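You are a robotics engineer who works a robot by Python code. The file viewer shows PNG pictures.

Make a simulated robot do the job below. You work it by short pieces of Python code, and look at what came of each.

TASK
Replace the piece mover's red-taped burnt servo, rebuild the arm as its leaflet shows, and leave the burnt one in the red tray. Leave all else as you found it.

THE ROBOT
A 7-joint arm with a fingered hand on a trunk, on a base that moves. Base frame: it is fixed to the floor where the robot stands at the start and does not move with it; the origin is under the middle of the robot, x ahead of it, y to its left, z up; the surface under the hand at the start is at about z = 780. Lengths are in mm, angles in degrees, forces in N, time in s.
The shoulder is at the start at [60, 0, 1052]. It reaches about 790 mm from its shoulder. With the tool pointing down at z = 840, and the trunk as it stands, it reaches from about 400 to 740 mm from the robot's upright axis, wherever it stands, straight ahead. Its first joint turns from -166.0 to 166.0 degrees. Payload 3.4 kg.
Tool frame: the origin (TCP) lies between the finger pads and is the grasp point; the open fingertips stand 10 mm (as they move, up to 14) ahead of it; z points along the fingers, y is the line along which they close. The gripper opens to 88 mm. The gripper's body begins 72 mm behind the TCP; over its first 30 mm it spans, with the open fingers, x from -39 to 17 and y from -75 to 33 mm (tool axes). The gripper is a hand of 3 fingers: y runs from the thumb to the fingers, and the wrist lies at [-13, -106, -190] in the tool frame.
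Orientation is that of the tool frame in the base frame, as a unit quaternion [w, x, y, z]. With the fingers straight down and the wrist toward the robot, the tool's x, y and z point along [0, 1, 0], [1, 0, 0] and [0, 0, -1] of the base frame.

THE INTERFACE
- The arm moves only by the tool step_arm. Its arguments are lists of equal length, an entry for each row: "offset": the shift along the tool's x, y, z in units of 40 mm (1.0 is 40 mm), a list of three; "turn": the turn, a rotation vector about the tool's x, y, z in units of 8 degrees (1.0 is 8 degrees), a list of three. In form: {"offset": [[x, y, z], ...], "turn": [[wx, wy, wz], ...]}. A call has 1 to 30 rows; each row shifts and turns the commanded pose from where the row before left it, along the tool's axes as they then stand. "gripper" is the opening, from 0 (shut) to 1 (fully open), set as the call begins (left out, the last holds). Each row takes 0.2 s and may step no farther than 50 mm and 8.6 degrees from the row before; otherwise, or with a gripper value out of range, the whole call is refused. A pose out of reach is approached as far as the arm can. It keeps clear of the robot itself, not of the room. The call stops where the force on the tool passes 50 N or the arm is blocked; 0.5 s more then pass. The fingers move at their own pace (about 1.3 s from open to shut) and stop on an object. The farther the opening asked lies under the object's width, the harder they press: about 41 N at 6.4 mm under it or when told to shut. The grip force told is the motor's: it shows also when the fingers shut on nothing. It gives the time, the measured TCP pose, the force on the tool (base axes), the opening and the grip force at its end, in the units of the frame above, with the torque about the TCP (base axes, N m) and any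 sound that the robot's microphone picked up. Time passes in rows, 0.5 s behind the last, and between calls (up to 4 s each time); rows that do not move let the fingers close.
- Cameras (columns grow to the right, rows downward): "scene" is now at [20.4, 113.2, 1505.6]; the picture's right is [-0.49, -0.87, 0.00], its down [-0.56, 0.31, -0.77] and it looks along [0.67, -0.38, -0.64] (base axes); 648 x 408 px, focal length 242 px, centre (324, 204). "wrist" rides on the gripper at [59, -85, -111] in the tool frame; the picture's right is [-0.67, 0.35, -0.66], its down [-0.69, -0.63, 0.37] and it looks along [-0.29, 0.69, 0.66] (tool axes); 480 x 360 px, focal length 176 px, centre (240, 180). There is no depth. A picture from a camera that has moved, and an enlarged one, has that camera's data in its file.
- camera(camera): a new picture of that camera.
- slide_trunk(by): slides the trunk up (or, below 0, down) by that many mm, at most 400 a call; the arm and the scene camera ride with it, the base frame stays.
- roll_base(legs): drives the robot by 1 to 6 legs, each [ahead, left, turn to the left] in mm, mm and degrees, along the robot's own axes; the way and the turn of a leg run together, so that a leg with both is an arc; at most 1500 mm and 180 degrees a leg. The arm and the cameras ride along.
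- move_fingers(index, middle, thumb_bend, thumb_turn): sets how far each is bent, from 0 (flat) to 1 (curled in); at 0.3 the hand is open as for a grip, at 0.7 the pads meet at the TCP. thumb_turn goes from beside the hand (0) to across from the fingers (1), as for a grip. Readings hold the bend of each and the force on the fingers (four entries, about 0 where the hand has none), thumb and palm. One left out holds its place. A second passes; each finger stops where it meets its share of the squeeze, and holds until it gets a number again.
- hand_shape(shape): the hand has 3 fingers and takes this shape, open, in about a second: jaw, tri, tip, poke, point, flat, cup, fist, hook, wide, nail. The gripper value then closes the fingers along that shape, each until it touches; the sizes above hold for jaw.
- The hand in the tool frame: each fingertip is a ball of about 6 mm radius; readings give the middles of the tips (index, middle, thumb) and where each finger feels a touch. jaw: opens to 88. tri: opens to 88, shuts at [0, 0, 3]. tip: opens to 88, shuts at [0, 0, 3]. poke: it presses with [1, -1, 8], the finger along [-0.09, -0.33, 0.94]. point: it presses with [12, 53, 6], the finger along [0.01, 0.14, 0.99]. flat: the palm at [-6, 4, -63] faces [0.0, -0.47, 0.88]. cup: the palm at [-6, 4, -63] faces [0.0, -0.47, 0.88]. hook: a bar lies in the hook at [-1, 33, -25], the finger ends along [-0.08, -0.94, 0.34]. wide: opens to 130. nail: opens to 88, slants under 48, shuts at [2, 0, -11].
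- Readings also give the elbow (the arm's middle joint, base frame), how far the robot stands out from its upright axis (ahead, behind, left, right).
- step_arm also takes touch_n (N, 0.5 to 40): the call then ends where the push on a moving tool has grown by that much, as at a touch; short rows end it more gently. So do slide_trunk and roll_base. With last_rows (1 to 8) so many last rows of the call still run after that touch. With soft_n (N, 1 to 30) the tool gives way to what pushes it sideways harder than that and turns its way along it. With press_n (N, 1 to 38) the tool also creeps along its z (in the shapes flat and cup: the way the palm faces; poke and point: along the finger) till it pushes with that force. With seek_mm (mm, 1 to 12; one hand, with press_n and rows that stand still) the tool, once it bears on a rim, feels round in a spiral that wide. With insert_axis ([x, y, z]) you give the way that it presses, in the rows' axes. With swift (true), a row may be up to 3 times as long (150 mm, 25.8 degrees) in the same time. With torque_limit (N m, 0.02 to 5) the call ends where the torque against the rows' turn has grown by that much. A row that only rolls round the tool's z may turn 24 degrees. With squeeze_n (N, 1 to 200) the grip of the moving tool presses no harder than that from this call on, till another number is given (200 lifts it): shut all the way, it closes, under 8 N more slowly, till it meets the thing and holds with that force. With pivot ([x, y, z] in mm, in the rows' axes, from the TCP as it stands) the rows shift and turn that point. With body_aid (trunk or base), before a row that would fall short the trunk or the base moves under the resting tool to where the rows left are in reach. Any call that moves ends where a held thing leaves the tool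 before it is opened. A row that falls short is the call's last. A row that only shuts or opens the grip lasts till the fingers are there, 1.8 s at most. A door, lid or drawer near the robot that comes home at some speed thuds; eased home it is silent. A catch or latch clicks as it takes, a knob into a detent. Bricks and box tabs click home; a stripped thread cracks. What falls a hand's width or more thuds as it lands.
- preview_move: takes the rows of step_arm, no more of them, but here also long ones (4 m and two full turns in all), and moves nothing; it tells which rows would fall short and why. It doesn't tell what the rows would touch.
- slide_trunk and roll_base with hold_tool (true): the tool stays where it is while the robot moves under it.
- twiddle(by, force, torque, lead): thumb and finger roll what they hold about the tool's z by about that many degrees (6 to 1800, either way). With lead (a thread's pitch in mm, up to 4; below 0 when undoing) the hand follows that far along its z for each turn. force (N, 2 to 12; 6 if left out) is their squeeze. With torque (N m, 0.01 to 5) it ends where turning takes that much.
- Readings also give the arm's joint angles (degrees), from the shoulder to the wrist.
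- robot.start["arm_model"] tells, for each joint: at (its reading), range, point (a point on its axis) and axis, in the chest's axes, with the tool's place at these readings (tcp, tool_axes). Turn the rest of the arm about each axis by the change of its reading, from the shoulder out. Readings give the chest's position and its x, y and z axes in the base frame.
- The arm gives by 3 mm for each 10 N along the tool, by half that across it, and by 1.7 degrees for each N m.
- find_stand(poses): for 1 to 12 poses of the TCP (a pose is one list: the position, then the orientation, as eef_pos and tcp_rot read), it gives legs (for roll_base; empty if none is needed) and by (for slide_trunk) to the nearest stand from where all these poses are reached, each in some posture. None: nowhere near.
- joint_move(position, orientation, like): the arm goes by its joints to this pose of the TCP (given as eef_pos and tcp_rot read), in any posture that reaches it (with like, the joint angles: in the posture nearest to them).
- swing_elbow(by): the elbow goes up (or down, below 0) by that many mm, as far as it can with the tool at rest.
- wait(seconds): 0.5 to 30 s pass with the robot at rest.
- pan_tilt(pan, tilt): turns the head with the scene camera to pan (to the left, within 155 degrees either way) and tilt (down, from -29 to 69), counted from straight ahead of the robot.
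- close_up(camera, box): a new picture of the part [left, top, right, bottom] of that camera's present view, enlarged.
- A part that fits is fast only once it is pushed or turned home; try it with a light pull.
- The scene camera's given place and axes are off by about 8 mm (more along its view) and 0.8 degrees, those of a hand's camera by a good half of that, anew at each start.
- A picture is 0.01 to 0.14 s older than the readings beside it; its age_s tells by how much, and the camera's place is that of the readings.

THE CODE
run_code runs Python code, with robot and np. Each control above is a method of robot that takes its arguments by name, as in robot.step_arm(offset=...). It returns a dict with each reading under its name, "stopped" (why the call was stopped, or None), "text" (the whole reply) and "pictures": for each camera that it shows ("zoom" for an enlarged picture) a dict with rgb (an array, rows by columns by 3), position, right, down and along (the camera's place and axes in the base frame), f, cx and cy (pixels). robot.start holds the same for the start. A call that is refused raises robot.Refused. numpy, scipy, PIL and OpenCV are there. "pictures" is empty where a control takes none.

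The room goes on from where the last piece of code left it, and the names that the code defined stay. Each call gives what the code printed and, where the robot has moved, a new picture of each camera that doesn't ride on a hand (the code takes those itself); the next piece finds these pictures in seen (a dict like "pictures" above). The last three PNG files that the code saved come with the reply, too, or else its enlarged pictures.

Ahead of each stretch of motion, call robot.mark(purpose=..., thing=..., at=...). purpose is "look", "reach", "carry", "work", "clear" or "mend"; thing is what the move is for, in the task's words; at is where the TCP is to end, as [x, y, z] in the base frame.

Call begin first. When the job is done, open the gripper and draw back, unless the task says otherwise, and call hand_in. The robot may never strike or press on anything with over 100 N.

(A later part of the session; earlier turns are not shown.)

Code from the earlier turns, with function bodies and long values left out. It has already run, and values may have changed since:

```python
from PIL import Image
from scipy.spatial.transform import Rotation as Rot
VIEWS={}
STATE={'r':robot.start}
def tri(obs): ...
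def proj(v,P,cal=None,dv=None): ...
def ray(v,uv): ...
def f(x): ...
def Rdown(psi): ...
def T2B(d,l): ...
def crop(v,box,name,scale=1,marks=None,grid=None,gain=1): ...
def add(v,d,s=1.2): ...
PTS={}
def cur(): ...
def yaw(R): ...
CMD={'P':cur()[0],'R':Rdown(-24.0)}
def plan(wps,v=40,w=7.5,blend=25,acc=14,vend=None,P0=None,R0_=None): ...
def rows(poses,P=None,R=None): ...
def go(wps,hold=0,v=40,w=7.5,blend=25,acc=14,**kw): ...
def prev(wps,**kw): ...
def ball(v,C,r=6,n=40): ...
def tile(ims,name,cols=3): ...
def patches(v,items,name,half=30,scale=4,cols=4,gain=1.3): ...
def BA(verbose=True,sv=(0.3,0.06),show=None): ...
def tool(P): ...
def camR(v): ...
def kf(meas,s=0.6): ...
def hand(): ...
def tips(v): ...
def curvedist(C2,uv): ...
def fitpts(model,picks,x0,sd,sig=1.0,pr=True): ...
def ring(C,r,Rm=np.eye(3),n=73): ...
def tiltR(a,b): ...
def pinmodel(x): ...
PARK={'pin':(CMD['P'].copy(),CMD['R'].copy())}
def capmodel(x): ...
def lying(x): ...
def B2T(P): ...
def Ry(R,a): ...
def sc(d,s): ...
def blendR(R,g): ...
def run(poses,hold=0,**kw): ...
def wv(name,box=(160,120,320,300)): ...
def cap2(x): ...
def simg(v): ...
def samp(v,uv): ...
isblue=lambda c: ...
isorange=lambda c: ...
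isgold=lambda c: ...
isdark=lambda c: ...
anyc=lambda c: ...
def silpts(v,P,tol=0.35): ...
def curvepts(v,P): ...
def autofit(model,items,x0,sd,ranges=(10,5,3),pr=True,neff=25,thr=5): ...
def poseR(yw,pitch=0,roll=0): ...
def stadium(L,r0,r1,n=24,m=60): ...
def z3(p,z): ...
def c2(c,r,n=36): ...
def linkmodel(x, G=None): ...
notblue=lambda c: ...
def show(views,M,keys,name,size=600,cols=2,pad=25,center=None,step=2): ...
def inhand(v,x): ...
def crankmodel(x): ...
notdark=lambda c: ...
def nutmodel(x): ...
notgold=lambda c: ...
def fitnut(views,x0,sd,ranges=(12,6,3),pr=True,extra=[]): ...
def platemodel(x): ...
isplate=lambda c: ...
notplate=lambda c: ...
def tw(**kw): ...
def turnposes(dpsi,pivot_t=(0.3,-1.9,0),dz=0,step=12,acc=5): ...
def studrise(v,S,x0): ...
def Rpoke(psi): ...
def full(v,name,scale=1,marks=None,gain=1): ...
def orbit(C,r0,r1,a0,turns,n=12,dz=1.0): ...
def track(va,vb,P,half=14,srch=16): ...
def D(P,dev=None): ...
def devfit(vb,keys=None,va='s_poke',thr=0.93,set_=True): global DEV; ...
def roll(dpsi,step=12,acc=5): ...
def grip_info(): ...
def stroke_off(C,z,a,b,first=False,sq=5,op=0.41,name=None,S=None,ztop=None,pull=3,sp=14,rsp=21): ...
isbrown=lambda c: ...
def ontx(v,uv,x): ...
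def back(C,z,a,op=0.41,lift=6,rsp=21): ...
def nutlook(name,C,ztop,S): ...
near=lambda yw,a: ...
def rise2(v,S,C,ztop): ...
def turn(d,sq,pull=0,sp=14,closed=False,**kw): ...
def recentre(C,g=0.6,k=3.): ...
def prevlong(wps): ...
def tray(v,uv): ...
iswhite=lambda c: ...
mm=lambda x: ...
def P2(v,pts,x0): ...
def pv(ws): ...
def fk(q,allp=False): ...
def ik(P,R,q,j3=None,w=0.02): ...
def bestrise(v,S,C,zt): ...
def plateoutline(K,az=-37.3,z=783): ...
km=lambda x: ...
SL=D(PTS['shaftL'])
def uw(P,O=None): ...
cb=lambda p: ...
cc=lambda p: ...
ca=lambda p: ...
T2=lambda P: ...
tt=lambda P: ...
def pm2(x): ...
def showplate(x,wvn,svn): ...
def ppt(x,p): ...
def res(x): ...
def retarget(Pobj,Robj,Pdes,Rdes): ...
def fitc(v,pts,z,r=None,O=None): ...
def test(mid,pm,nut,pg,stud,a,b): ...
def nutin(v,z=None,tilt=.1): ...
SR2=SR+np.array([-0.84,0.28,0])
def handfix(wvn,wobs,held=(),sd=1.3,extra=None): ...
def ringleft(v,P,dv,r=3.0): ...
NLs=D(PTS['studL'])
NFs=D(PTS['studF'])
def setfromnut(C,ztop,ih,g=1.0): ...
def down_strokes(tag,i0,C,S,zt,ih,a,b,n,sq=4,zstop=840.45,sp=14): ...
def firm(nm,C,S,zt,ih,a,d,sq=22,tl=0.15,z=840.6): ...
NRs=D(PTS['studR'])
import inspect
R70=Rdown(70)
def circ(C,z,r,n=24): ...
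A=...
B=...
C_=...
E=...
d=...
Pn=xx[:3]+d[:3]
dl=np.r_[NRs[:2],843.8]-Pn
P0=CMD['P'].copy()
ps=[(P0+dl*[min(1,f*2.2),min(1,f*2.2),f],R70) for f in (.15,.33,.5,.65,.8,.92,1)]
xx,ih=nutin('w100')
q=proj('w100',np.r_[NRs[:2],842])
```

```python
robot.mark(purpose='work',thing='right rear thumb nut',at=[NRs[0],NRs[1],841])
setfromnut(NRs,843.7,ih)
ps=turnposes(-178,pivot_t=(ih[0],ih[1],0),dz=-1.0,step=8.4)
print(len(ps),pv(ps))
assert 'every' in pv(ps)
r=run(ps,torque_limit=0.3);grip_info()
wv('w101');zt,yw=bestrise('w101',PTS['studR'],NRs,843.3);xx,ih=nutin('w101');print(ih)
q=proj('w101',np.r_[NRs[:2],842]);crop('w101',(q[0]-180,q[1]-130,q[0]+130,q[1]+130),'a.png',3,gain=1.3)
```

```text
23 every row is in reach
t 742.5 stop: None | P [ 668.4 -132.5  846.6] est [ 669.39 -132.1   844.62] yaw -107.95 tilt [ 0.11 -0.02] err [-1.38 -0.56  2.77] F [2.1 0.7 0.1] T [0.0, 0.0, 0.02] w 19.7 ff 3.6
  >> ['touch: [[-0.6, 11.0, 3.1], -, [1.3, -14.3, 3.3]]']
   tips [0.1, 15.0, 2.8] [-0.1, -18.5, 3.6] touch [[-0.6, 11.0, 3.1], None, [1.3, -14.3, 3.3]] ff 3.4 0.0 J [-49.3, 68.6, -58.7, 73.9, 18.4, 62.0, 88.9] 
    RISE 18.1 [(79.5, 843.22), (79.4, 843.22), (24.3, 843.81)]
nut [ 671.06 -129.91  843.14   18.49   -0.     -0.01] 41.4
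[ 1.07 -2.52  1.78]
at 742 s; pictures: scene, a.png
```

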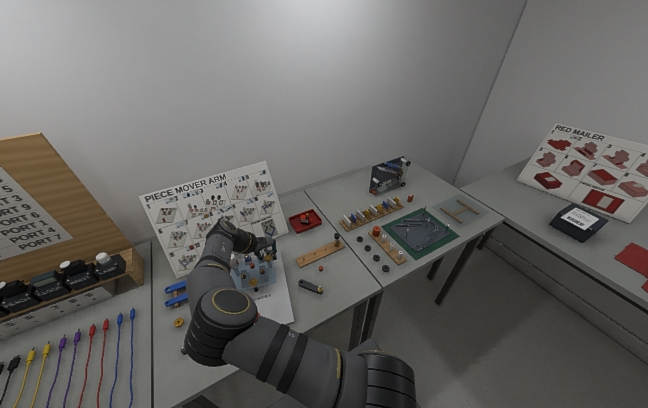

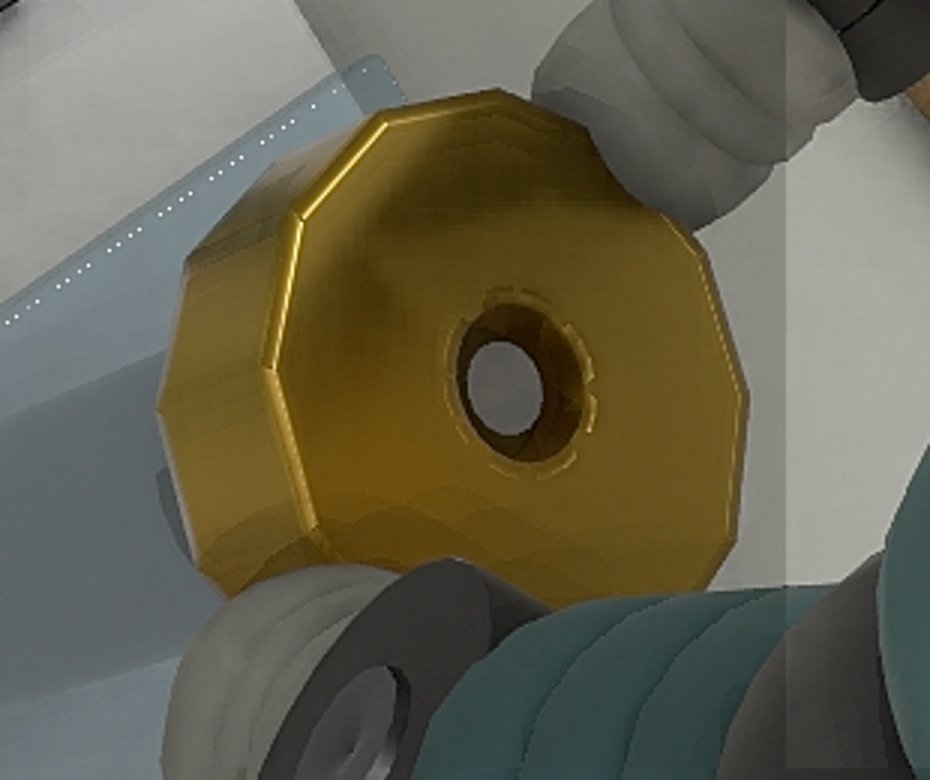

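```python
i,zt,ih=down_strokes('wR',0,NRs,PTS['studR'],zt,ih,70,-110,3,zstop=840.1)
```

```text
t 745.9 stop: None | P [ 669.9 -130.2  844. ] est [ 669.48 -130.44  843.73] yaw 70.08 tilt [0.02 0.11] err [0.58 0.34 0.38] F [ 0.7 -0.6  0.2] T [0.0, 0.01, 0.0] w 33.6 ff 0.0
t 747.1 stop: None | P [ 670.1 -129.8  843.5] est [ 669.51 -130.41  843.72] yaw 69.96 tilt [0.02 0.11] err [ 0.62  0.64 -0.23] F [0.3  0.52 0.24] T [-0.02, 0.01, 0.02] w 22.1 ff 3.8
  >> ['touch: [[-0.5, 13.8, 2.6], -, [1.4, -13.4, 2.0]]']
t 751.0 stop: None | P [ 670.1 -129.8  844.5] est [ 669.68 -130.23  843.95] yaw -110.28 tilt [-0.09  0.13] err [0.59 0.61 0.78] F [-0.4  0.8  0. ] T [0.0, 0.01, 0.05] w 17.9 ff 4.0
  >> ['touch: [[-0.4, 12.6, 3.6], -, [-0.3, -11.7, 3.2]]']
   tips [0.2, 15.6, 3.9] [-1.3, -16.9, 3.6] touch [[-0.4, 12.6, 3.6], None, [-0.3, -11.7, 3.2]] ff 3.6 0.0 J [-51.6, 76.7, -68.9, 71.2, 31.7, 67.3, 84.6] 
    RISE 15.9 [(3.7, 841.41), (86.8, 842.94), (13.1, 843.91)]
nut [ 669.39 -130.    842.62   16.13   -0.     -0.01] 48.9
    ih [-0.29 -0.11  1.3 ] dz -0.28 0
t 754.4 stop: None | P [ 669.8 -130.7  844.8] est [ 669.46 -130.58  843.76] yaw 70.19 tilt [0.06 0.34] err [ 0.48 -0.16  1.46] F [-0.5 -0.3  0. ] T [-0.02, -0.01, 0.0] w 34.0 ff 0.0
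t 755.8 stop: None | P [ 669.8 -130.8  844.7] est [ 669.47 -130.59  843.8 ] yaw 70.19 tilt [0.04 0.23] err [ 0.34 -0.22  0.94] F [0.07 0.06 0.2 ] T [0.01, 0.05, 0.01] w 24.0 ff 4.2
  >> ['touch: [[0.6, 13.4, 3.5], -, [0.8, -11.4, 2.5]]']
t 759.4 stop: None | P [ 670.1 -130.2  845.1] est [ 669.65 -130.48  844.18] yaw -110.15 tilt [0.25 0.07] err [0.63 0.39 1.3 ] F [ 0.1  0.6 -0.1] T [0.02, 0.03, 0.04] w 22.7 ff 3.6
  >> ['touch: [[0.4, 12.9, 3.9], -, [0.9, -12.5, 2.2]]']
   tips [0.1, 16.8, 2.7] [0.7, -16.9, 1.6] touch [[0.4, 12.9, 3.9], None, [0.9, -12.5, 2.2]] ff 3.0 0.0 J [-53.5, 81.8, -75.7, 71.7, 40.6, 69.4, 80.5] 
    RISE 17.0 [(89.9, 842.55), (90.4, 842.55), (90.4, 842.55)]
nut [ 669.3  -130.23  842.9    17.83    0.     -0.01] 44.7
    ih [-0.27  0.07  1.23] dz -0.39 0
t 762.8 stop: None | P [ 668.8 -131.1  843.2] est [ 669.17 -130.7   843.02] yaw 69.96 tilt [-0.13 -0.09] err [-0.52 -0.56  0.25] F [-0.5  0.1 -0.5] T [0.02, 0.01, 0.03] w 36.8 ff 0.1
t 764.4 stop: None | P [ 669.9 -130.6  843.3] est [ 669.2  -130.69  843.03] yaw 69.96 tilt [-0.25 -0.07] err [0.73 0.1  0.28] F [ 0.04 -0.12  0.11] T [0.02, -0.02, 0.05] w 20.9 ff 4.3
  >> ['touch: [[-0.5, 13.1, 3.5], -, [0.6, -12.4, 3.1]]']
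t 767.9 stop: None | P [ 669.3 -130.8  842.7] est [ 669.23 -130.73  842.94] yaw -110.17 tilt [ 0.07 -0.25] err [ 0.1  -0.11 -0.33] F [-0.3  0.1  0.2] T [-0.01, 0.01, 0.03] w 19.9 ff 3.9
  >> ['touch: [[-0.9, 13.0, 2.7], -, [-0.2, -12.0, 3.0]]']
   tips [-0.3, 17.0, 2.9] [-0.7, -17.0, 3.4] touch [[-0.9, 13.0, 2.7], None, [-0.2, -12.0, 3.0]] ff 3.5 0.1 J [-54.2, 84.0, -78.4, 71.8, 43.7, 70.7, 79.5] 
    RISE 26.0 [(9.2, 840.59), (88.5, 842.06), (88.2, 842.06)]
nut [ 669.28 -130.94  842.09   26.22   -0.     -0.  ] 46.4
    ih [0.18 0.35 0.75] dz -0.49 0
Traceback (most recent call last):
  File "code198", line 1, in <module>
    i,zt,ih=down_strokes('wR',0,NRs,PTS['studR'],zt,ih,70,-110,3,zstop=840.1)
            ~~~~~~~~~~~~^^^^^^^^^^^^^^^^^^^^^^^^^^^^^^^^^^^^^^^^^^^^^^^^^^^^^
  File "code183", line 11, in down_strokes
    q=proj(nm,np.r_[C,842]);crop(nm,(q[0]-130,q[1]-130,q[0]+130,q[1]+130),'a.png',3,gain=1.3)
  File "code9", line 16, in proj
    R,p=camRP(v,cal,dv); d=(np.array(P,float)-p)@R
                            ~~~~~~~~~~~~~~~~~^~
ValueError: operands could not be broadcast together with shapes (4,) (3,)
at 768 s; pictures: scene, 1947_zoom.png, 1948_zoom.png, 1949_zoom.png
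```

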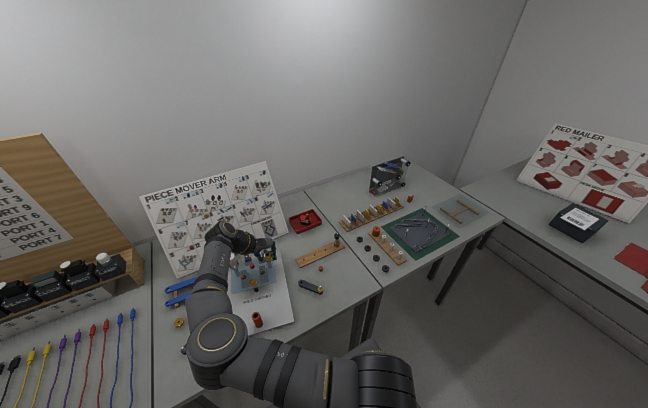

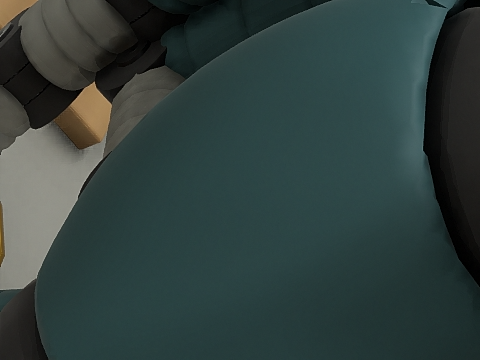

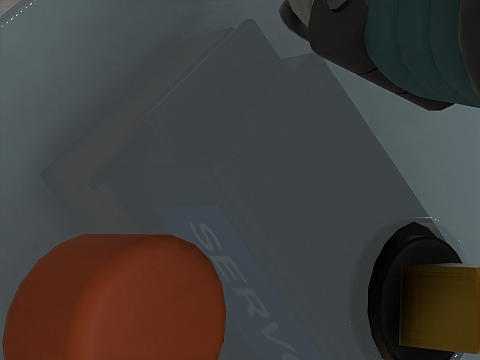

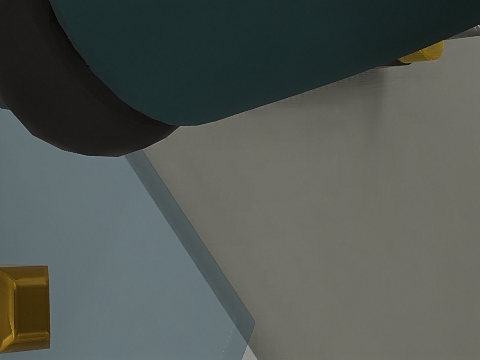

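```python
print(STATE['r']['elbow'] if 'elbow' in STATE['r'] else STATE['r'].keys())
zt=842.06;ih=np.array([0.18,0.35,0.75])
i,zt,ih=down_strokes('wR',3,NRs[:2],PTS['studR'],zt,ih,70,-110,3,zstop=840.1)
```

```text
[437.1, 147.5, 1077.4]
t 771.2 stop: None | P [ 669.5 -131.3  843.2] est [ 669.37 -130.76  842.67] yaw 69.85 tilt [-0.13 -0.09] err [ 0.18 -0.76  0.74] F [-0.8  0.5  0.6] T [0.04, 0.0, 0.01] w 35.0 ff 0.1
t 772.5 stop: None | P [ 670.6 -130.6  841.8] est [ 669.42 -130.75  842.63] yaw 69.85 tilt [-0.13 -0.09] err [ 1.23  0.16 -0.87] F [0.29 0.32 0.23] T [0.02, -0.01, 0.0] w 21.1 ff 3.7
  >> ['touch: [[0.2, 12.5, 3.6], -, [1.1, -13.2, 2.0]]']
t 776.1 stop: None | P [ 669.6 -130.   841.8] est [ 669.48 -130.53  842.39] yaw -109.92 tilt [-0.15 -0.21] err [ 0.18  0.75 -0.83] F [-0.9  0.5 -0.6] T [0.02, 0.03, 0.04] w 20.3 ff 4.1
  >> ['touch: [[-1.5, 13.2, 2.6], -, [1.8, -12.5, 1.9]]']
   tips [0.2, 16.4, 3.0] [-0.8, -16.9, 1.9] touch [[-1.5, 13.2, 2.6], None, [1.8, -12.5, 1.9]] ff 3.8 0.0 J [-54.3, 85.2, -79.8, 71.7, 45.5, 71.3, 78.4] 
    RISE 25.7 [(19.3, 840.53), (79.5, 841.56), (9.3, 842.89)]
nut [ 669.51 -130.98  841.69   -4.52   -0.      0.  ] 48.1
    ih [0.11 0.39 0.49] dz -0.50 0
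t 779.4 stop: None | P [ 669.  -132.1  843.2] est [ 669.22 -130.99  842.32] yaw 70.08 tilt [-0.11  0.02] err [-0.32 -1.56  1.24] F [-0.2 -0.2 -0.1] T [0.03, 0.01, 0.01] w 34.4 ff 0.0
t 780.8 stop: None | P [ 669.8 -130.6  842.7] est [ 669.25 -130.97  842.34] yaw 69.96 tilt [-0.09  0.13] err [0.58 0.39 0.38] F [0.3  1.09 0.02] T [0.05, 0.0, -0.01] w 19.0 ff 3.8
  >> ['touch: [[-1.3, 13.1, 3.9], -, [-0.7, -13.3, 2.4]]']
t 784.4 stop: None | P [ 669.8 -129.8  842. ] est [ 669.25 -130.97  842.34] yaw -110.28 tilt [ 0.45 -0.08] err [ 0.55  1.17 -0.34] F [-2.6  0.5  0.4] T [-0.01, 0.02, 0.03] w 16.9 ff 3.6
  >> ['touch: [[-0.8, 12.7, 3.7], -, [-0.7, -13.2, 3.5]]']
   tips [-0.1, 15.7, 3.8] [1.7, -16.9, 2.7] touch [[-0.8, 12.7, 3.7], None, [-0.7, -13.2, 3.5]] ff 3.7 0.1 J [-54.5, 86.2, -81.0, 71.9, 47.4, 71.6, 78.1] 
    RISE 14.7 [(56.6, 840.91), (71.2, 841.11), (71.2, 841.11)]
nut [ 668.89 -129.7   841.3    15.08    0.     -0.01] 42.4
    ih [-0.46 -0.33  1.08] dz -0.45 0
t 787.9 stop: None | P [ 668.6 -130.5  842.8] est [ 669.11 -130.53  841.88] yaw 69.85 tilt [0.02 0.11] err [-0.72  0.04  1.29] F [ 0.7 -0.1  0.1] T [-0.01, 0.0, 0.01] w 34.7 ff 0.1
t 789.2 stop: None | P [ 667.6 -130.4  841.3] est [ 669.04 -130.52  841.86] yaw 69.85 tilt [0.02 0.11] err [-1.51  0.13 -0.58] F [ 0.47  1.05 -0.25] T [0.01, 0.01, -0.02] w 16.2 ff 4.1
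  >> ['touch: [[0.5, 11.6, 3.9], -, [-0.4, -13.2, 3.4]]']
t 792.7 stop: None | P [ 668.1 -130.9  841.6] est [ 668.77 -130.63  841.78] yaw -110.28 tilt [-0.06 -0.34] err [-0.94 -0.38 -0.26] F [-1.  -2.2 -0.3] T [0.01, -0.01, 0.0] w 18.5 ff 4.3
  >> ['touch: [[-0.9, 11.2, 4.1], -, [-0.2, -13.1, 2.2]]']
   tips [0.3, 16.0, 4.4] [-0.5, -17.1, 2.2] touch [[-0.9, 11.2, 4.1], None, [-0.2, -13.1, 2.2]] ff 5.8 0.0 J [-54.5, 86.1, -81.4, 71.7, 47.0, 72.4, 77.9] 
    RISE 27.1 [(45.0, 840.62), (44.5, 840.61), (44.8, 840.61)]
nut [ 669.15 -130.7   841.1    -3.23    0.      0.  ] 51.3
    ih [ 0.45 -0.15  0.43] dz -0.49 0
at 793 s; pictures: scene, a.png
```

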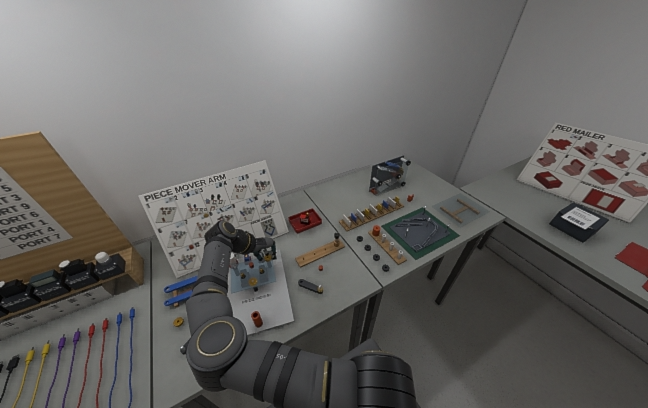

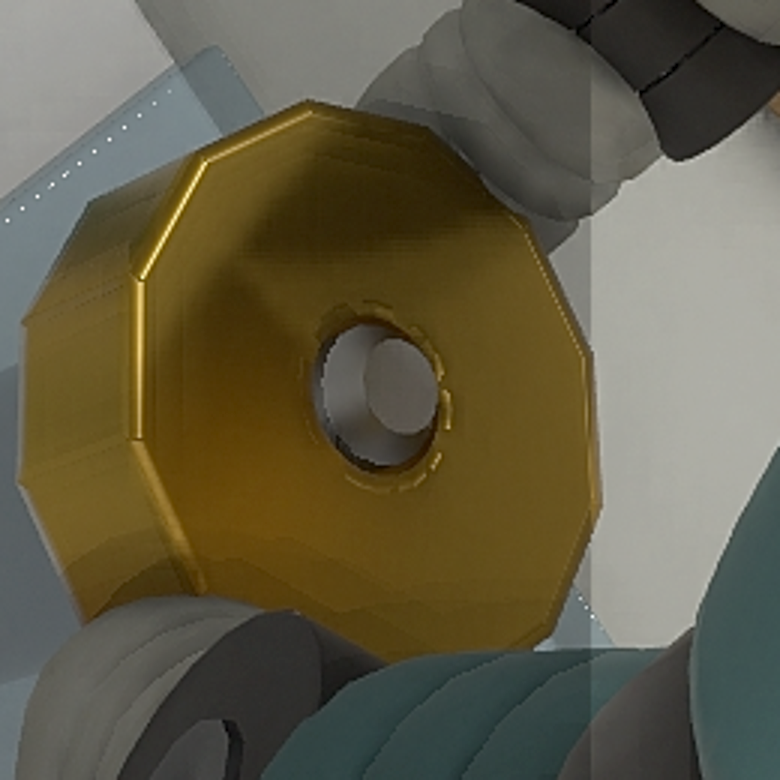

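```python
i,zt,ih=down_strokes('wR',6,NRs[:2],PTS['studR'],zt,ih,70,-110,1,zstop=840.1)
```

```text
t 796.2 stop: None | P [ 668.3 -130.8  841.9] est [ 669.02 -130.61  841.27] yaw 69.96 tilt [0.04 0.23] err [-1.02 -0.26  0.88] F [-0.2  0.3 -0.5] T [0.01, 0.0, -0.02] w 36.8 ff 0.1
t 797.9 stop: None | P [ 669.4 -129.5  841.3] est [ 669.04 -130.56  841.28] yaw 70.08 tilt [0.06 0.34] err [0.38 1.11 0.03] F [0.35 0.98 0.08] T [0.02, 0.0, -0.03] w 21.8 ff 4.0
  >> ['touch: [[-0.8, 11.6, 4.3], -, [-0.2, -13.5, 2.2]]']
t 801.4 stop: None | P [ 669.2 -130.9  841.4] est [ 669.09 -130.66  841.31] yaw -110.15 tilt [-0.21  0.15] err [ 0.16 -0.34  0.12] F [-0.3 -0.8  0.1] T [0.05, 0.01, 0.04] w 21.1 ff 3.6
  >> ['touch: [[0.4, 12.2, 3.6], -, [0.5, -13.1, 3.7]]']
   tips [1.2, 16.2, 3.5] [0.0, -18.0, 3.3] touch [[0.4, 12.2, 3.6], None, [0.5, -13.1, 3.7]] ff 4.2 0.1 J [-54.3, 86.1, -81.4, 71.6, 47.5, 72.4, 77.3] 
    RISE 3.8 [(37.0, 840.14), (35.7, 840.17), (36.0, 840.17)]
nut [ 669.38 -130.18  840.14    4.08    0.     -0.  ] 45.6
    ih [ 0.15 -0.72  0.95] dz -0.48 0
at 801 s; pictures: scene, a.png
```

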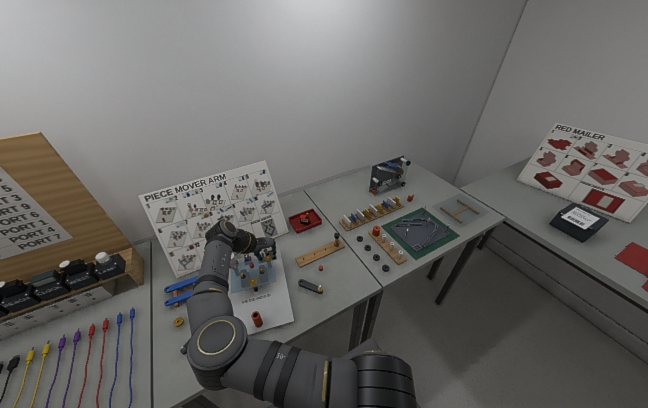

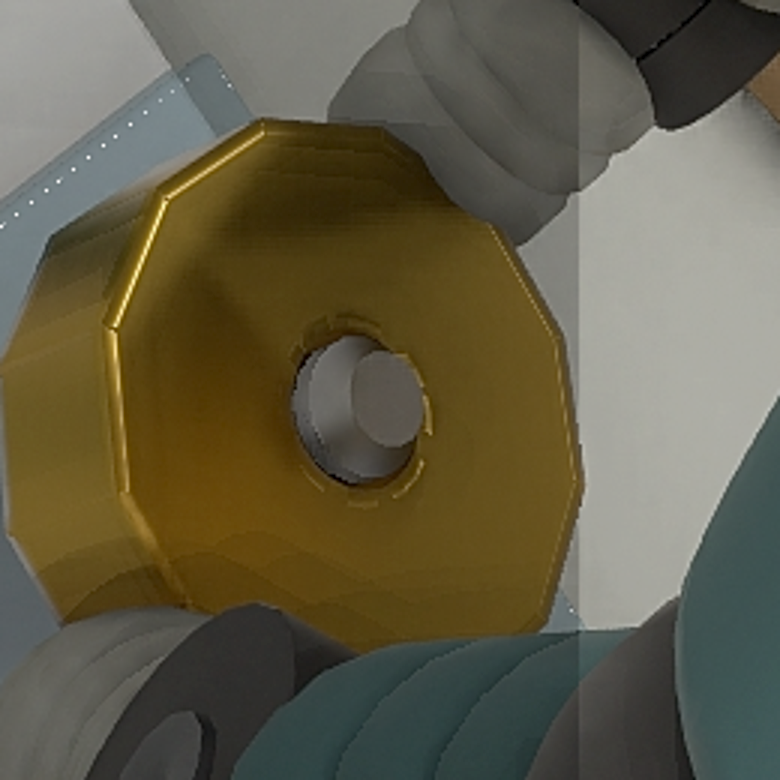

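```python
def firm2(nm,C,S,zt,ih,a,d1,d2,sq=22,tl=0.24,z=840.6):
    F=np.array(STATE['r']['contact_force']);setfromnut(C,zt,ih,0.7);CMD['P']=CMD['P']-0.7*F*[.15,.15,.3]
    back(C,z,a);CMD['var']=0.12**2
    r=run([],hold=2,gripper=0,squeeze_n=sq);grip_info()
    wv(nm+'a');print('    start',bestrise(nm+'a',S,C,zt))
    P0,R0=CMD['P'].copy(),CMD['R'];an=[];s=0;k=0
    while s<d1+d2:
        s+=(min(3+3*k,8) if s<d1 else 4);k+=1;an.append(s)
    ps=[(P0,R0@Rot.from_rotvec([0,0,np.radians(q)]).as_matrix()) for q in an];assert len(ps)<=30
    r=run(ps,torque_limit=tl);grip_info();print(r['text'].count('sound'),r.get('sound'))
    wv(nm);o=bestrise(nm,S,C,839.9)
    q=proj(nm,np.r_[C[:2],842]);crop(nm,(q[0]-130,q[1]-130,q[0]+130,q[1]+130),'a.png',3,gain=1.3);return o
o=firm2('wR7',NRs[:2],PTS['studR'],zt,ih,60,58,70);print(o)
```

```text
t 804.7 stop: None | P [ 669.5 -131.   841.9] est [ 669.36 -130.66  840.95] yaw 59.62 tilt [0.28 0.16] err [ 0.18 -0.46  1.3 ] F [0.4 0.7 0.9] T [0.03, 0.0, 0.01] w 35.6 ff 0.0
t 806.2 stop: None | P [ 669.3 -130.9  841.4] est [ 669.36 -130.67  840.97] yaw 59.62 tilt [0.25 0.05] err [-0.06 -0.24  0.45] F [0.15 0.03 0.03] T [-0.01, 0.0, 0.03] w 18.0 ff 21.4
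  >> ['touch: [[-0.4, 12.0, 2.5], -, [0.3, -12.8, 1.4]]']
   tips [-0.3, 14.6, 2.9] [1.6, -16.2, 2.4] touch [[-0.4, 12.0, 2.5], None, [0.3, -12.8, 1.4]] ff 22.0 0.0 J [-3.7, 57.1, -20.2, 68.8, 58.7, 71.2, -119.7] 
    RISE 7.0 [(30.5, 840.11), (30.4, 840.11), (5.3, 841.31)]
    start (840.11, np.float64(7.023649890741044))
t 812.9 stop: None | P [ 669.  -131.1  841.5] est [ 669.3  -130.74  841.03] yaw -68.80 tilt [0.23 0.04] err [-0.37 -0.44  0.59] F [ 1.6 -0.5 -0.2] T [-0.03, -0.04, 0.23] w 17.3 ff 22.1
  >> ['touch: [[1.9, 12.1, 3.3], -, [0.1, -11.8, 2.2]]']
   tips [1.0, 15.2, 2.6] [-0.9, -16.0, 2.3] touch [[1.9, 12.1, 3.3], None, [0.1, -11.8, 2.2]] ff 22.8 0.1 J [-63.0, 72.3, -72.1, 96.9, 57.1, 36.2, 26.9] 
0 None
    RISE 14.8 [(4.7, 839.08), (21.1, 839.92), (3.6, 841.16)]
(839.92, np.float64(14.840777730215565))
at 813 s; pictures: scene, a.png
```

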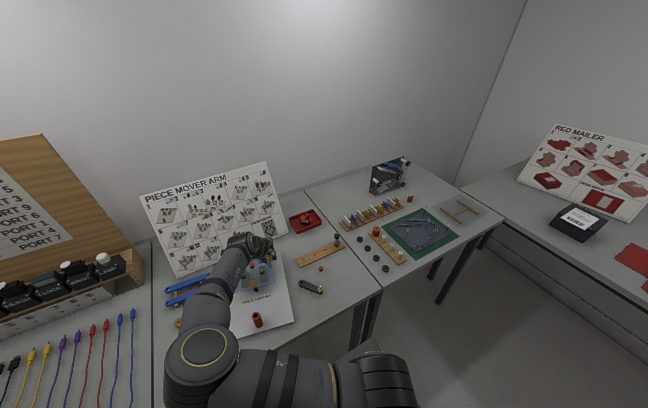

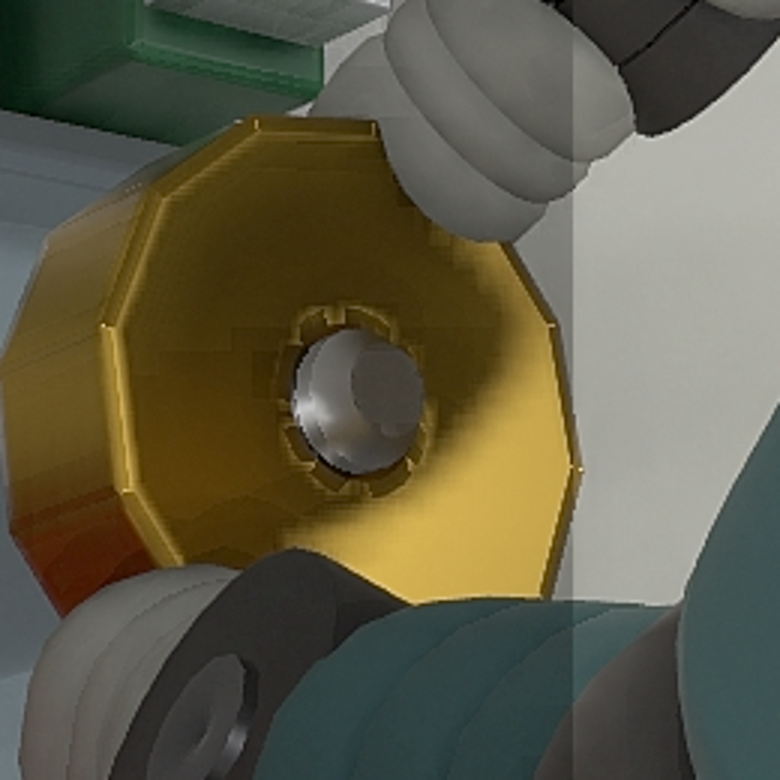

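```python
r=run(roll(-12,3,3),hold=0,torque_limit=0.07);grip_info()
wv('wR8');print(bestrise('wR8',PTS['studR'],NRs[:2],839.85))
q=proj('wR8',np.r_[NRs[:2],842]);crop('wR8',(q[0]-130,q[1]-130,q[0]+130,q[1]+130),'a.png',3,gain=1.3)
```

```text
t 814.3 stop: None | P [ 669.8 -129.5  841. ] est [ 669.33 -130.64  841.02] yaw -80.60 tilt [-0.11 -0.01] err [ 0.47  1.14 -0.02] F [-0.6 -3.  -0.5] T [-0.03, -0.01, 0.24] w 17.2 ff 21.4
  >> ['touch: [[0.2, 12.3, 3.3], -, [1.9, -11.6, 1.7]]']
   tips [1.0, 15.2, 2.6] [1.0, -16.1, 2.0] touch [[0.2, 12.3, 3.3], None, [1.9, -11.6, 1.7]] ff 23.4 0.1 J [-62.7, 78.8, -76.3, 90.8, 53.2, 46.7, 44.1] 
    RISE 3.7 [(30.0, 839.87), (29.7, 839.93), (29.7, 839.93)]
(839.87, np.float64(3.733050693392335))
at 814 s; pictures: scene, a.png
```

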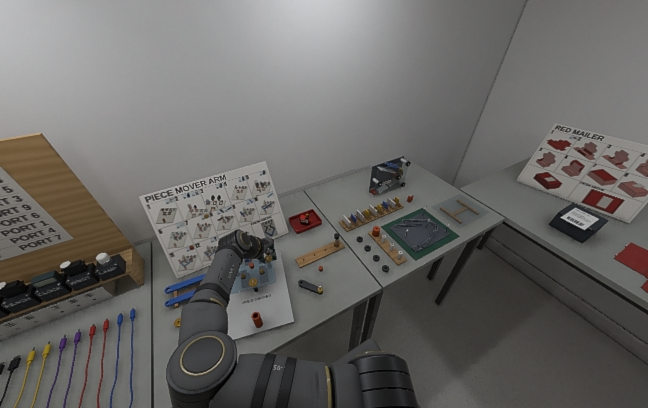

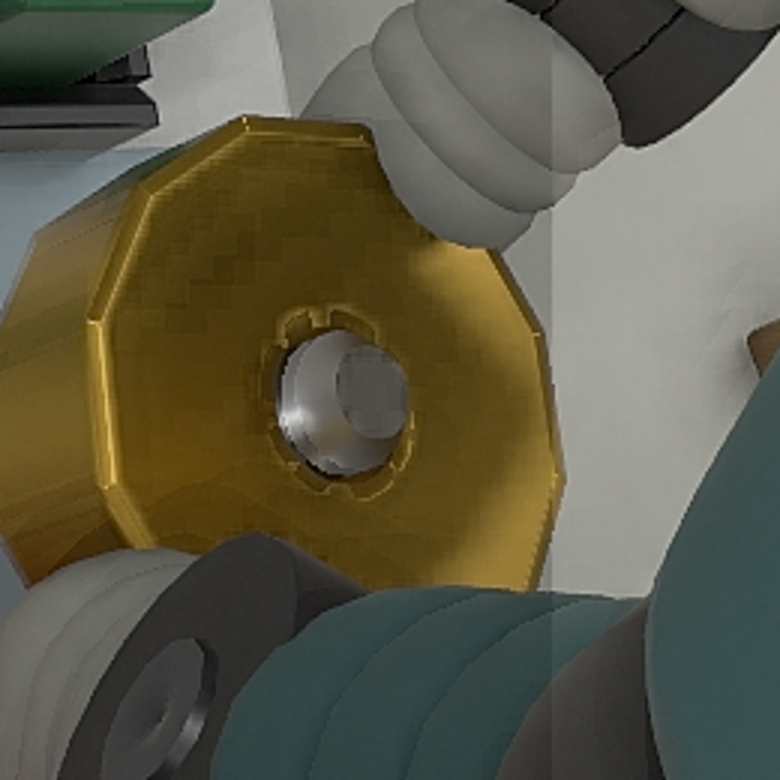

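```python
ps=roll(-20,3,3);print(pv(ps))
r=run(ps,hold=0,torque_limit=0.06);grip_info()
wv('wR9');print(bestrise('wR9',PTS['studR'],NRs[:2],839.85))
q=proj('wR9',np.r_[NRs[:2],842]);crop('wR9',(q[0]-130,q[1]-130,q[0]+130,q[1]+130),'a.png',3,gain=1.3)
```

```text
every row is in reach
t 816.5 stop: None | P [ 669.9 -129.5  841.2] est [ 669.41 -130.46  841.05] yaw -100.55 tilt [ 0.11 -0.01] err [0.57 1.14 0.18] F [ 0.  -1.3 -1. ] T [-0.03, 0.01, 0.28] w 17.1 ff 21.7
  >> ['touch: [[0.2, 13.1, 3.0], -, [1.6, -13.5, 2.1]]']
   tips [1.0, 15.2, 2.6] [-0.2, -15.6, 1.5] touch [[0.2, 13.1, 3.0], None, [1.6, -13.5, 2.1]] ff 23.7 0.0 J [-58.2, 85.0, -80.7, 78.6, 49.2, 64.2, 67.4] 
    RISE 16.9 [(45.9, 839.95), (46.0, 839.96), (45.5, 839.96)]
(839.96, np.float64(16.856306068314897))
at 817 s; pictures: scene, a.png
```

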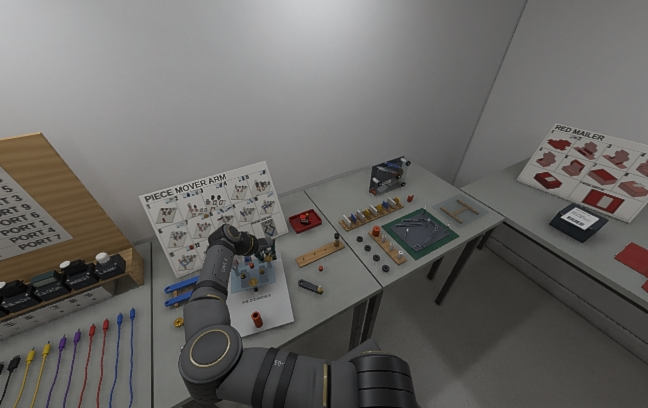

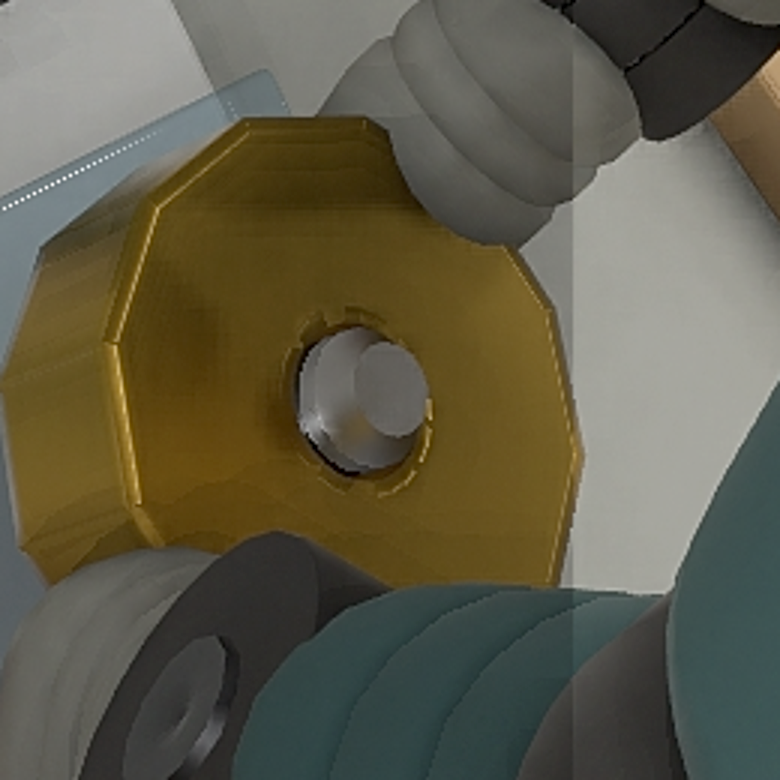

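```python
ps=roll(-10,2.5,2.5);print(pv(ps))
r=run(ps,hold=0,torque_limit=0.06);grip_info()
wv('wR10');print(bestrise('wR10',PTS['studR'],NRs[:2],839.85))
q=proj('wR10',np.r_[NRs[:2],842]);crop('wR10',(q[0]-130,q[1]-130,q[0]+130,q[1]+130),'a.png',3,gain=1.3)
```

```text
every row is in reach
t 818.1 stop: None | P [ 669.8 -129.5  840.9] est [ 669.49 -130.38  841.1 ] yaw -110.51 tilt [ 0.09 -0.13] err [ 0.36  1.   -0.23] F [ 1.7 -1.   1.5] T [-0.09, -0.02, 0.31] w 17.1 ff 22.0
  >> ['touch: [[0.1, 12.9, 3.2], -, [1.2, -13.7, 1.9]]']
   tips [1.0, 15.2, 2.6] [-0.2, -15.6, 1.5] touch [[0.1, 12.9, 3.2], None, [1.2, -13.7, 1.9]] ff 24.7 0.1 J [-54.3, 86.5, -81.5, 71.4, 47.7, 72.6, 78.1] 
    RISE 8.2 [(38.4, 839.97), (38.4, 839.96), (38.0, 839.96)]
(839.97, np.float64(8.230135909254006))
at 818 s; pictures: scene, a.png
```

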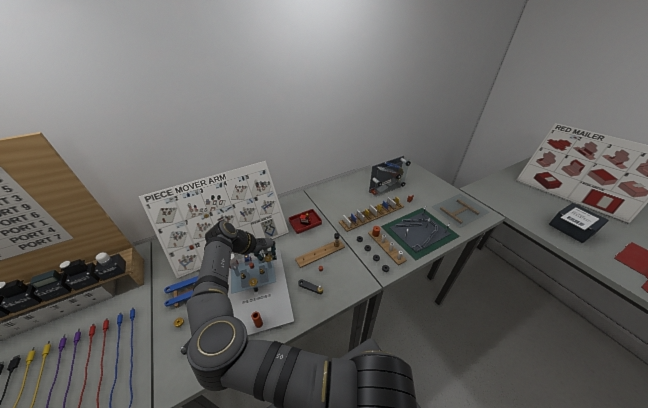

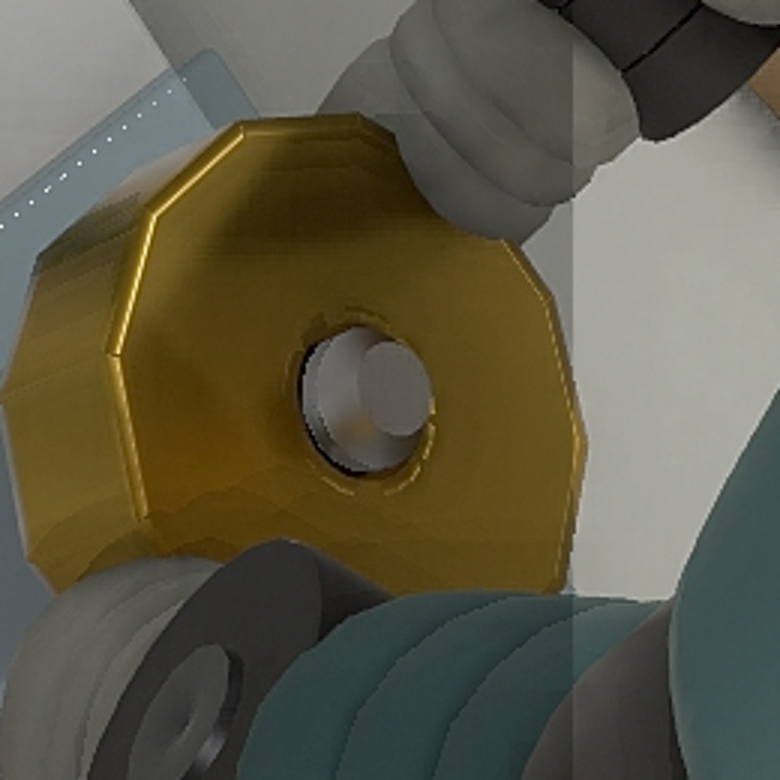

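```python
for k,v in VIEWS.items():
    if v.get('cam')!='wrist': continue
    s=v['state'];P=np.array(s['eef_pos'])
    for nm,C in (('F',NFs),('R',NRs),('L',NLs)):
        if np.linalg.norm(P[:2]-C[:2])<8 and P[2]<865:
            print(k,nm,round(s['clock']),P[2],'psi %.0f'%yaw(v['R']) if 'R' in v else '','Tz',s['torque'][2],'ff',s['finger_force'])
```

```text
w43 R 143 838.6 psi -36 Tz 0.03 ff 0.2
w44 R 246 851.8 psi -35 Tz -0.02 ff 6.3
w44b R 246 851.8 psi -35 Tz -0.02 ff 6.3
w45 R 248 840.1 psi -36 Tz 0.02 ff 0.0
w46 R 252 838.7 psi -36 Tz -0.03 ff 7.2
w47 R 256 840.9 psi 84 Tz -0.04 ff 6.9
w50 R 277 859.2 psi -110 Tz 0.01 ff 0.1
w51 R 284 838.9 psi 70 Tz 0.0 ff 7.5
w52 R 285 839.4 psi 70 Tz -0.05 ff 7.1
wR1 R 759 845.1 psi -110 Tz 0.04 ff 3.6
wR2 R 768 842.7 psi -110 Tz 0.03 ff 3.9
wR3 R 776 841.8 psi -110 Tz 0.04 ff 4.1
wR4 R 784 842.0 psi -110 Tz 0.03 ff 3.6
wR5 R 793 841.6 psi -110 Tz 0.0 ff 4.3
w56 F 351 858.8 psi -97 Tz 0.03 ff 0.1
wF0 F 359 841.3 psi 84 Tz 0.03 ff 6.9
wF1 F 367 840.9 psi 83 Tz 0.0 ff 4.0
wF2a F 372 841.9 psi -97 Tz 0.0 ff 3.2
wF2 F 376 841.8 psi 83 Tz 0.01 ff 3.3
wF3 F 385 839.3 psi 83 Tz -0.02 ff 3.2
wF4 F 394 841.5 psi 83 Tz -0.01 ff 3.0
wF5 F 402 843.4 psi 83 Tz -0.03 ff 3.0
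wF6 F 410 844.0 psi 83 Tz -0.02 ff 3.3
wF7 F 419 844.4 psi 87 Tz -0.01 ff 2.9
wF8 F 421 859.9 psi 87 Tz 0.01 ff 3.2
w62 L 432 858.2 psi -90 Tz 0.0 ff 0.2
wL0 L 440 839.9 psi 77 Tz -0.07 ff 5.9
wL1 L 448 840.4 psi 77 Tz -0.03 ff 3.5
wL2 L 456 840.3 psi -46 Tz -0.1 ff 12.0
wL3 L 461 840.9 psi -34 Tz -0.03 ff 12.3
wL4 L 464 840.8 psi -12 Tz -0.19 ff 23.9
wL5 L 466 839.5 psi 10 Tz -0.03 ff 24.0
wL6 L 468 840.2 psi 78 Tz -0.03 ff 6.2
wL7 L 476 841.3 psi 77 Tz -0.03 ff 3.5
wL8 L 484 840.8 psi 77 Tz -0.04 ff 3.7
wL9 L 493 842.0 psi 77 Tz 0.0 ff 4.0
wL10 L 501 842.3 psi 62 Tz -0.01 ff 3.7
wL11 L 510 842.4 psi 62 Tz -0.05 ff 3.3
wL12 L 519 843.1 psi 62 Tz -0.03 ff 3.6
wL13 L 527 842.6 psi 62 Tz -0.02 ff 3.9
wL14 L 535 842.9 psi 62 Tz -0.03 ff 3.8
wL15 L 544 845.1 psi 62 Tz -0.03 ff 2.7
wL16 L 551 846.5 psi 60 Tz -0.02 ff 3.5
w67 L 553 861.8 psi 60 Tz 0.01 ff 3.4
w95 F 640 863.1 psi 84 Tz 0.02 ff 3.6
w96 F 642 846.9 psi 84 Tz 0.03 ff 3.9
wG0 F 647 846.1 psi -94 Tz 0.01 ff 3.7
wG1 F 656 843.2 psi -97 Tz 0.03 ff 4.1
wG2 F 664 843.9 psi -97 Tz -0.02 ff 4.6
wG3 F 672 843.5 psi -98 Tz 0.04 ff 4.1
wG4 F 681 842.1 psi -97 Tz 0.05 ff 4.4
wG5 F 690 842.2 psi -101 Tz 0.03 ff 4.1
wG6 F 698 842.2 psi -101 Tz 0.03 ff 4.0
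wG7 F 706 840.8 psi -100 Tz 0.02 ff 4.1
wG8a F 711 841.6 psi -5 Tz -0.03 ff 22.2
wG8 F 718 841.6 psi -80 Tz 0.14 ff 22.0
wG9 F 719 841.5 psi -89 Tz 0.18 ff 21.2
wG10 F 720 841.5 psi -97 Tz 0.19 ff 21.7
wG11 F 723 841.5 psi -119 Tz 0.25 ff 21.9
wG12 F 725 840.7 psi -119 Tz 0.0 ff 0.0
w99 R 736 860.6 psi 70 Tz 0.0 ff 3.9
w100 R 737 846.5 psi 70 Tz -0.05 ff 3.1
w101 R 742 846.6 psi -108 Tz 0.02 ff 3.6
wR0 R 751 844.5 psi -110 Tz 0.05 ff 4.0
wR6 R 801 841.4 psi -110 Tz 0.04 ff 3.6
wR7a R 806 841.4 psi 60 Tz 0.03 ff 21.4
wR7 R 813 841.5 psi -69 Tz 0.23 ff 22.1
wR8 R 814 841.0 psi -81 Tz 0.24 ff 21.4
wR9 R 816 841.2 psi -101 Tz 0.28 ff 21.7
wR10 R 818 840.9 psi -111 Tz 0.31 ff 22.0
at 818 s; pictures: none, as the robot has not moved
```

```python
for v,S,C in (('w44','studR',PTS['studR']),('w45','studR',PTS['studR']),('w46','studR',PTS['studR']),('w47','studR',PTS['studR']),('w56','studF',NFs),('wF0','studF',NFs),('w62','studL',NLs),('wL0','studL',NLs),('wG8','studF',NFs),('wG9','studF',NFs),('wG10','studF',NFs),('wG11','studF',NFs),('wG12','studF',NFs),('w96','studF',NFs)):
    try:
        print(v,end=' ');bestrise(v,PTS[S],C[:2],839.9 if v!='w96' else 843.8)
    except Exception as e: print('err',e)
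ims=[]
for v,C in (('w45',PTS['studR']),('w46',PTS['studR']),('wR7',NRs),('wR10',NRs),('wG11',NFs),('w47',PTS['studR'])):
    q=proj(v,np.r_[C[:2],841]);ims.append(crop(v,(q[0]-50,q[1]-50,q[0]+50,q[1]+50),None,4.5,gain=1.4))
Image.fromarray(np.vstack([np.hstack([i[:445,:445] for i in ims[:3]]),np.hstack([i[:445,:445] for i in ims[3:]])])).save('a.png')
```

```text
w44     RISE 7.0 [(2.6, 838.52), (3.2, 839.67), (4.4, 841.54)]
w45     RISE 8.3 [(15.4, 839.29), (37.8, 840.66), (37.8, 840.67)]
w46     RISE 6.5 [(5.7, 839.11), (13.5, 839.71), (61.3, 840.83)]
w47     RISE 25.2 [(3.8, 839.48), (46.3, 840.97), (63.5, 841.18)]
w56     RISE 23.7 [(32.5, 839.64), (30.4, 839.87), (29.6, 839.88)]
wF0     RISE 11.6 [(5.0, 839.18), (33.7, 840.27), (34.1, 840.27)]
w62     RISE 23.9 [(54.6, 839.86), (54.8, 839.88), (54.8, 839.88)]
wL0     RISE 25.7 [(26.1, 839.82), (26.0, 839.81), (3.8, 841.01)]
wG8     RISE 23.0 [(47.4, 839.85), (49.5, 839.92), (49.5, 839.92)]
wG9     RISE 16.1 [(52.3, 839.92), (52.2, 839.92), (47.2, 840.03)]
wG10     RISE 5.9 [(52.2, 839.96), (52.2, 839.96), (4.4, 841.31)]
wG11     RISE 23.3 [(41.7, 839.82), (41.5, 839.83), (41.9, 839.83)]
wG12     RISE 24.3 [(36.2, 839.84), (35.5, 839.84), (3.0, 841.19)]
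w96     RISE 0.7 [(3.0, 842.76), (48.8, 843.77), (45.4, 843.95)]
at 818 s; pictures: a.png
```

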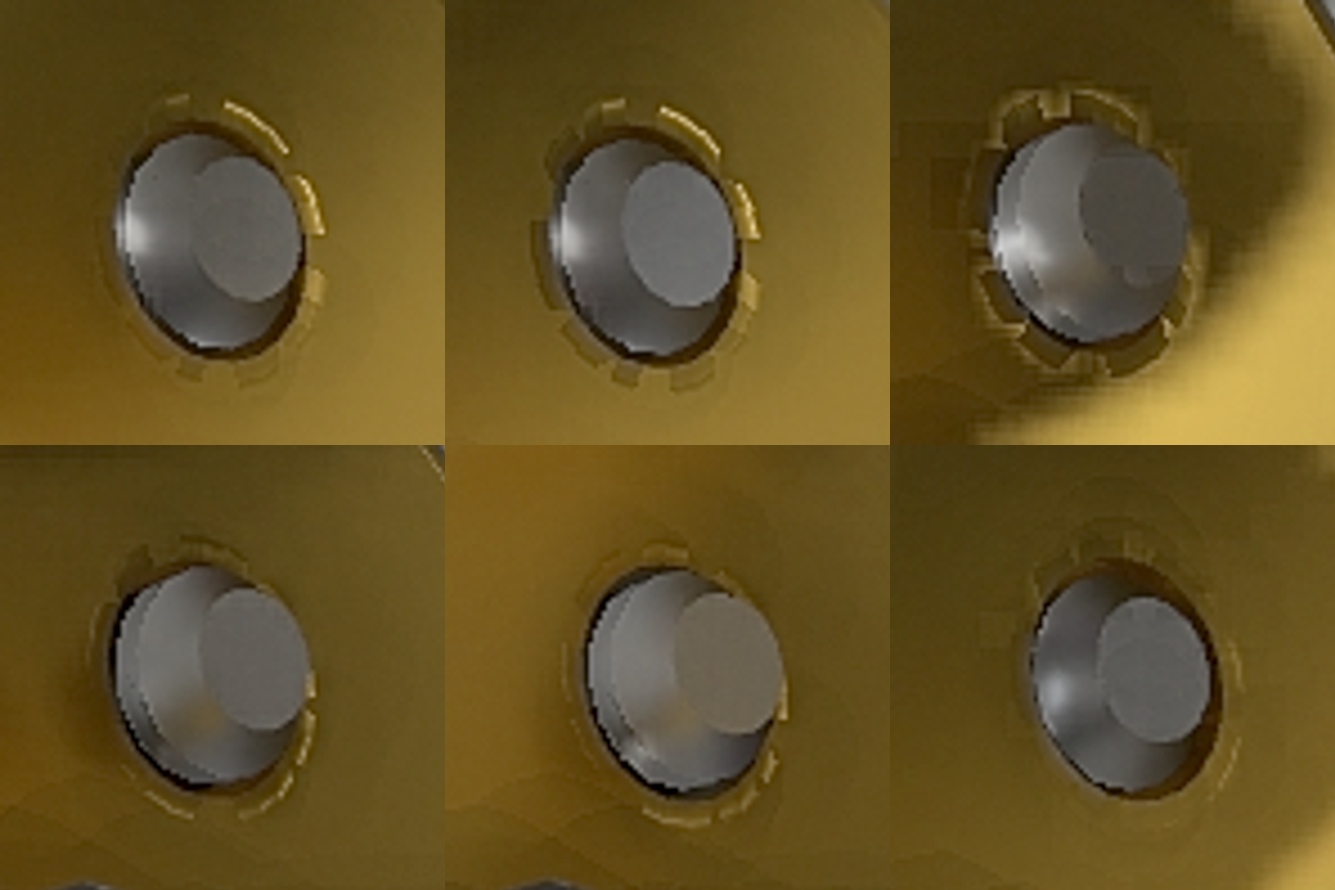

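```python
print(PARK['nutL'])
Rg=Rdown(12);P0=CMD['P'].copy();R0=CMD['R']
Ph=np.r_[748.6,164.5,808]-Rg@[0,-0.8,0]
ps=plan([(P0+[0,0,36],Rdown(-104)),(Ph*[1,1,0]+[0,0,872],Rg),(Ph,Rg)],v=38,w=7.5,blend=[18,35],acc=10)
print(len(ps),pv(ps))
assert 'every' in pv(ps)
robot.mark(purpose='clear',thing='right rear thumb nut',at=(P0+[0,0,30]).tolist())
r=run([],hold=1,gripper=0.41)
wv('wR11');print(bestrise('wR11',PTS['studR'],NRs[:2],839.85))
robot.mark(purpose='reach',thing='left rear thumb nut',at=(Ph-[0,0,17]).tolist())
r=run(ps,hold=1);grip_info()
wv('w102');x=fitnut(['w102'],[748.6,164.5,790.35,0,0,0],[3,3,.1,10,.1,.1])
full('w102','a.png',1,marks=[proj('w102',x[:3])],gain=1.3)
```

```text
[748.63 164.54 790.5   23.17   0.01   0.02]
22 every row is in reach
t 819.5 stop: None | P [ 670.1 -129.   840.6] est [ 669.46 -130.3   841.04] yaw -110.98 tilt [0.13 0.09] err [ 0.72  1.45 -0.49] F [ 0.17 -0.59  0.44] T [0.01, -0.01, 0.0] w 35.0 ff 0.1
    RISE 12.2 [(38.0, 839.85), (38.0, 839.85), (2.4, 840.86)]
(839.85, np.float64(12.194798337395957))
t 824.4 stop: None | P [750.2 165.  808.3] est [750.05 164.94 808.25] yaw 11.45 tilt [-0.15 -0.18] err [0.82 0.33 0.3 ] F [-0.1  0.1 -0.6] T [0.03, 0.0, -0.01] w 34.7 ff 0.0
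   tips [-0.4, 23.8, 4.4] [-0.2, -24.5, 2.3] touch None ff 0.0 0.1 J [-55.1, 53.8, -28.3, 85.8, 72.9, 17.4, -56.7] 
nut [748.65 165.65 790.32  23.06   0.01   0.01] 32.9
at 824 s; pictures: scene, a.png
```

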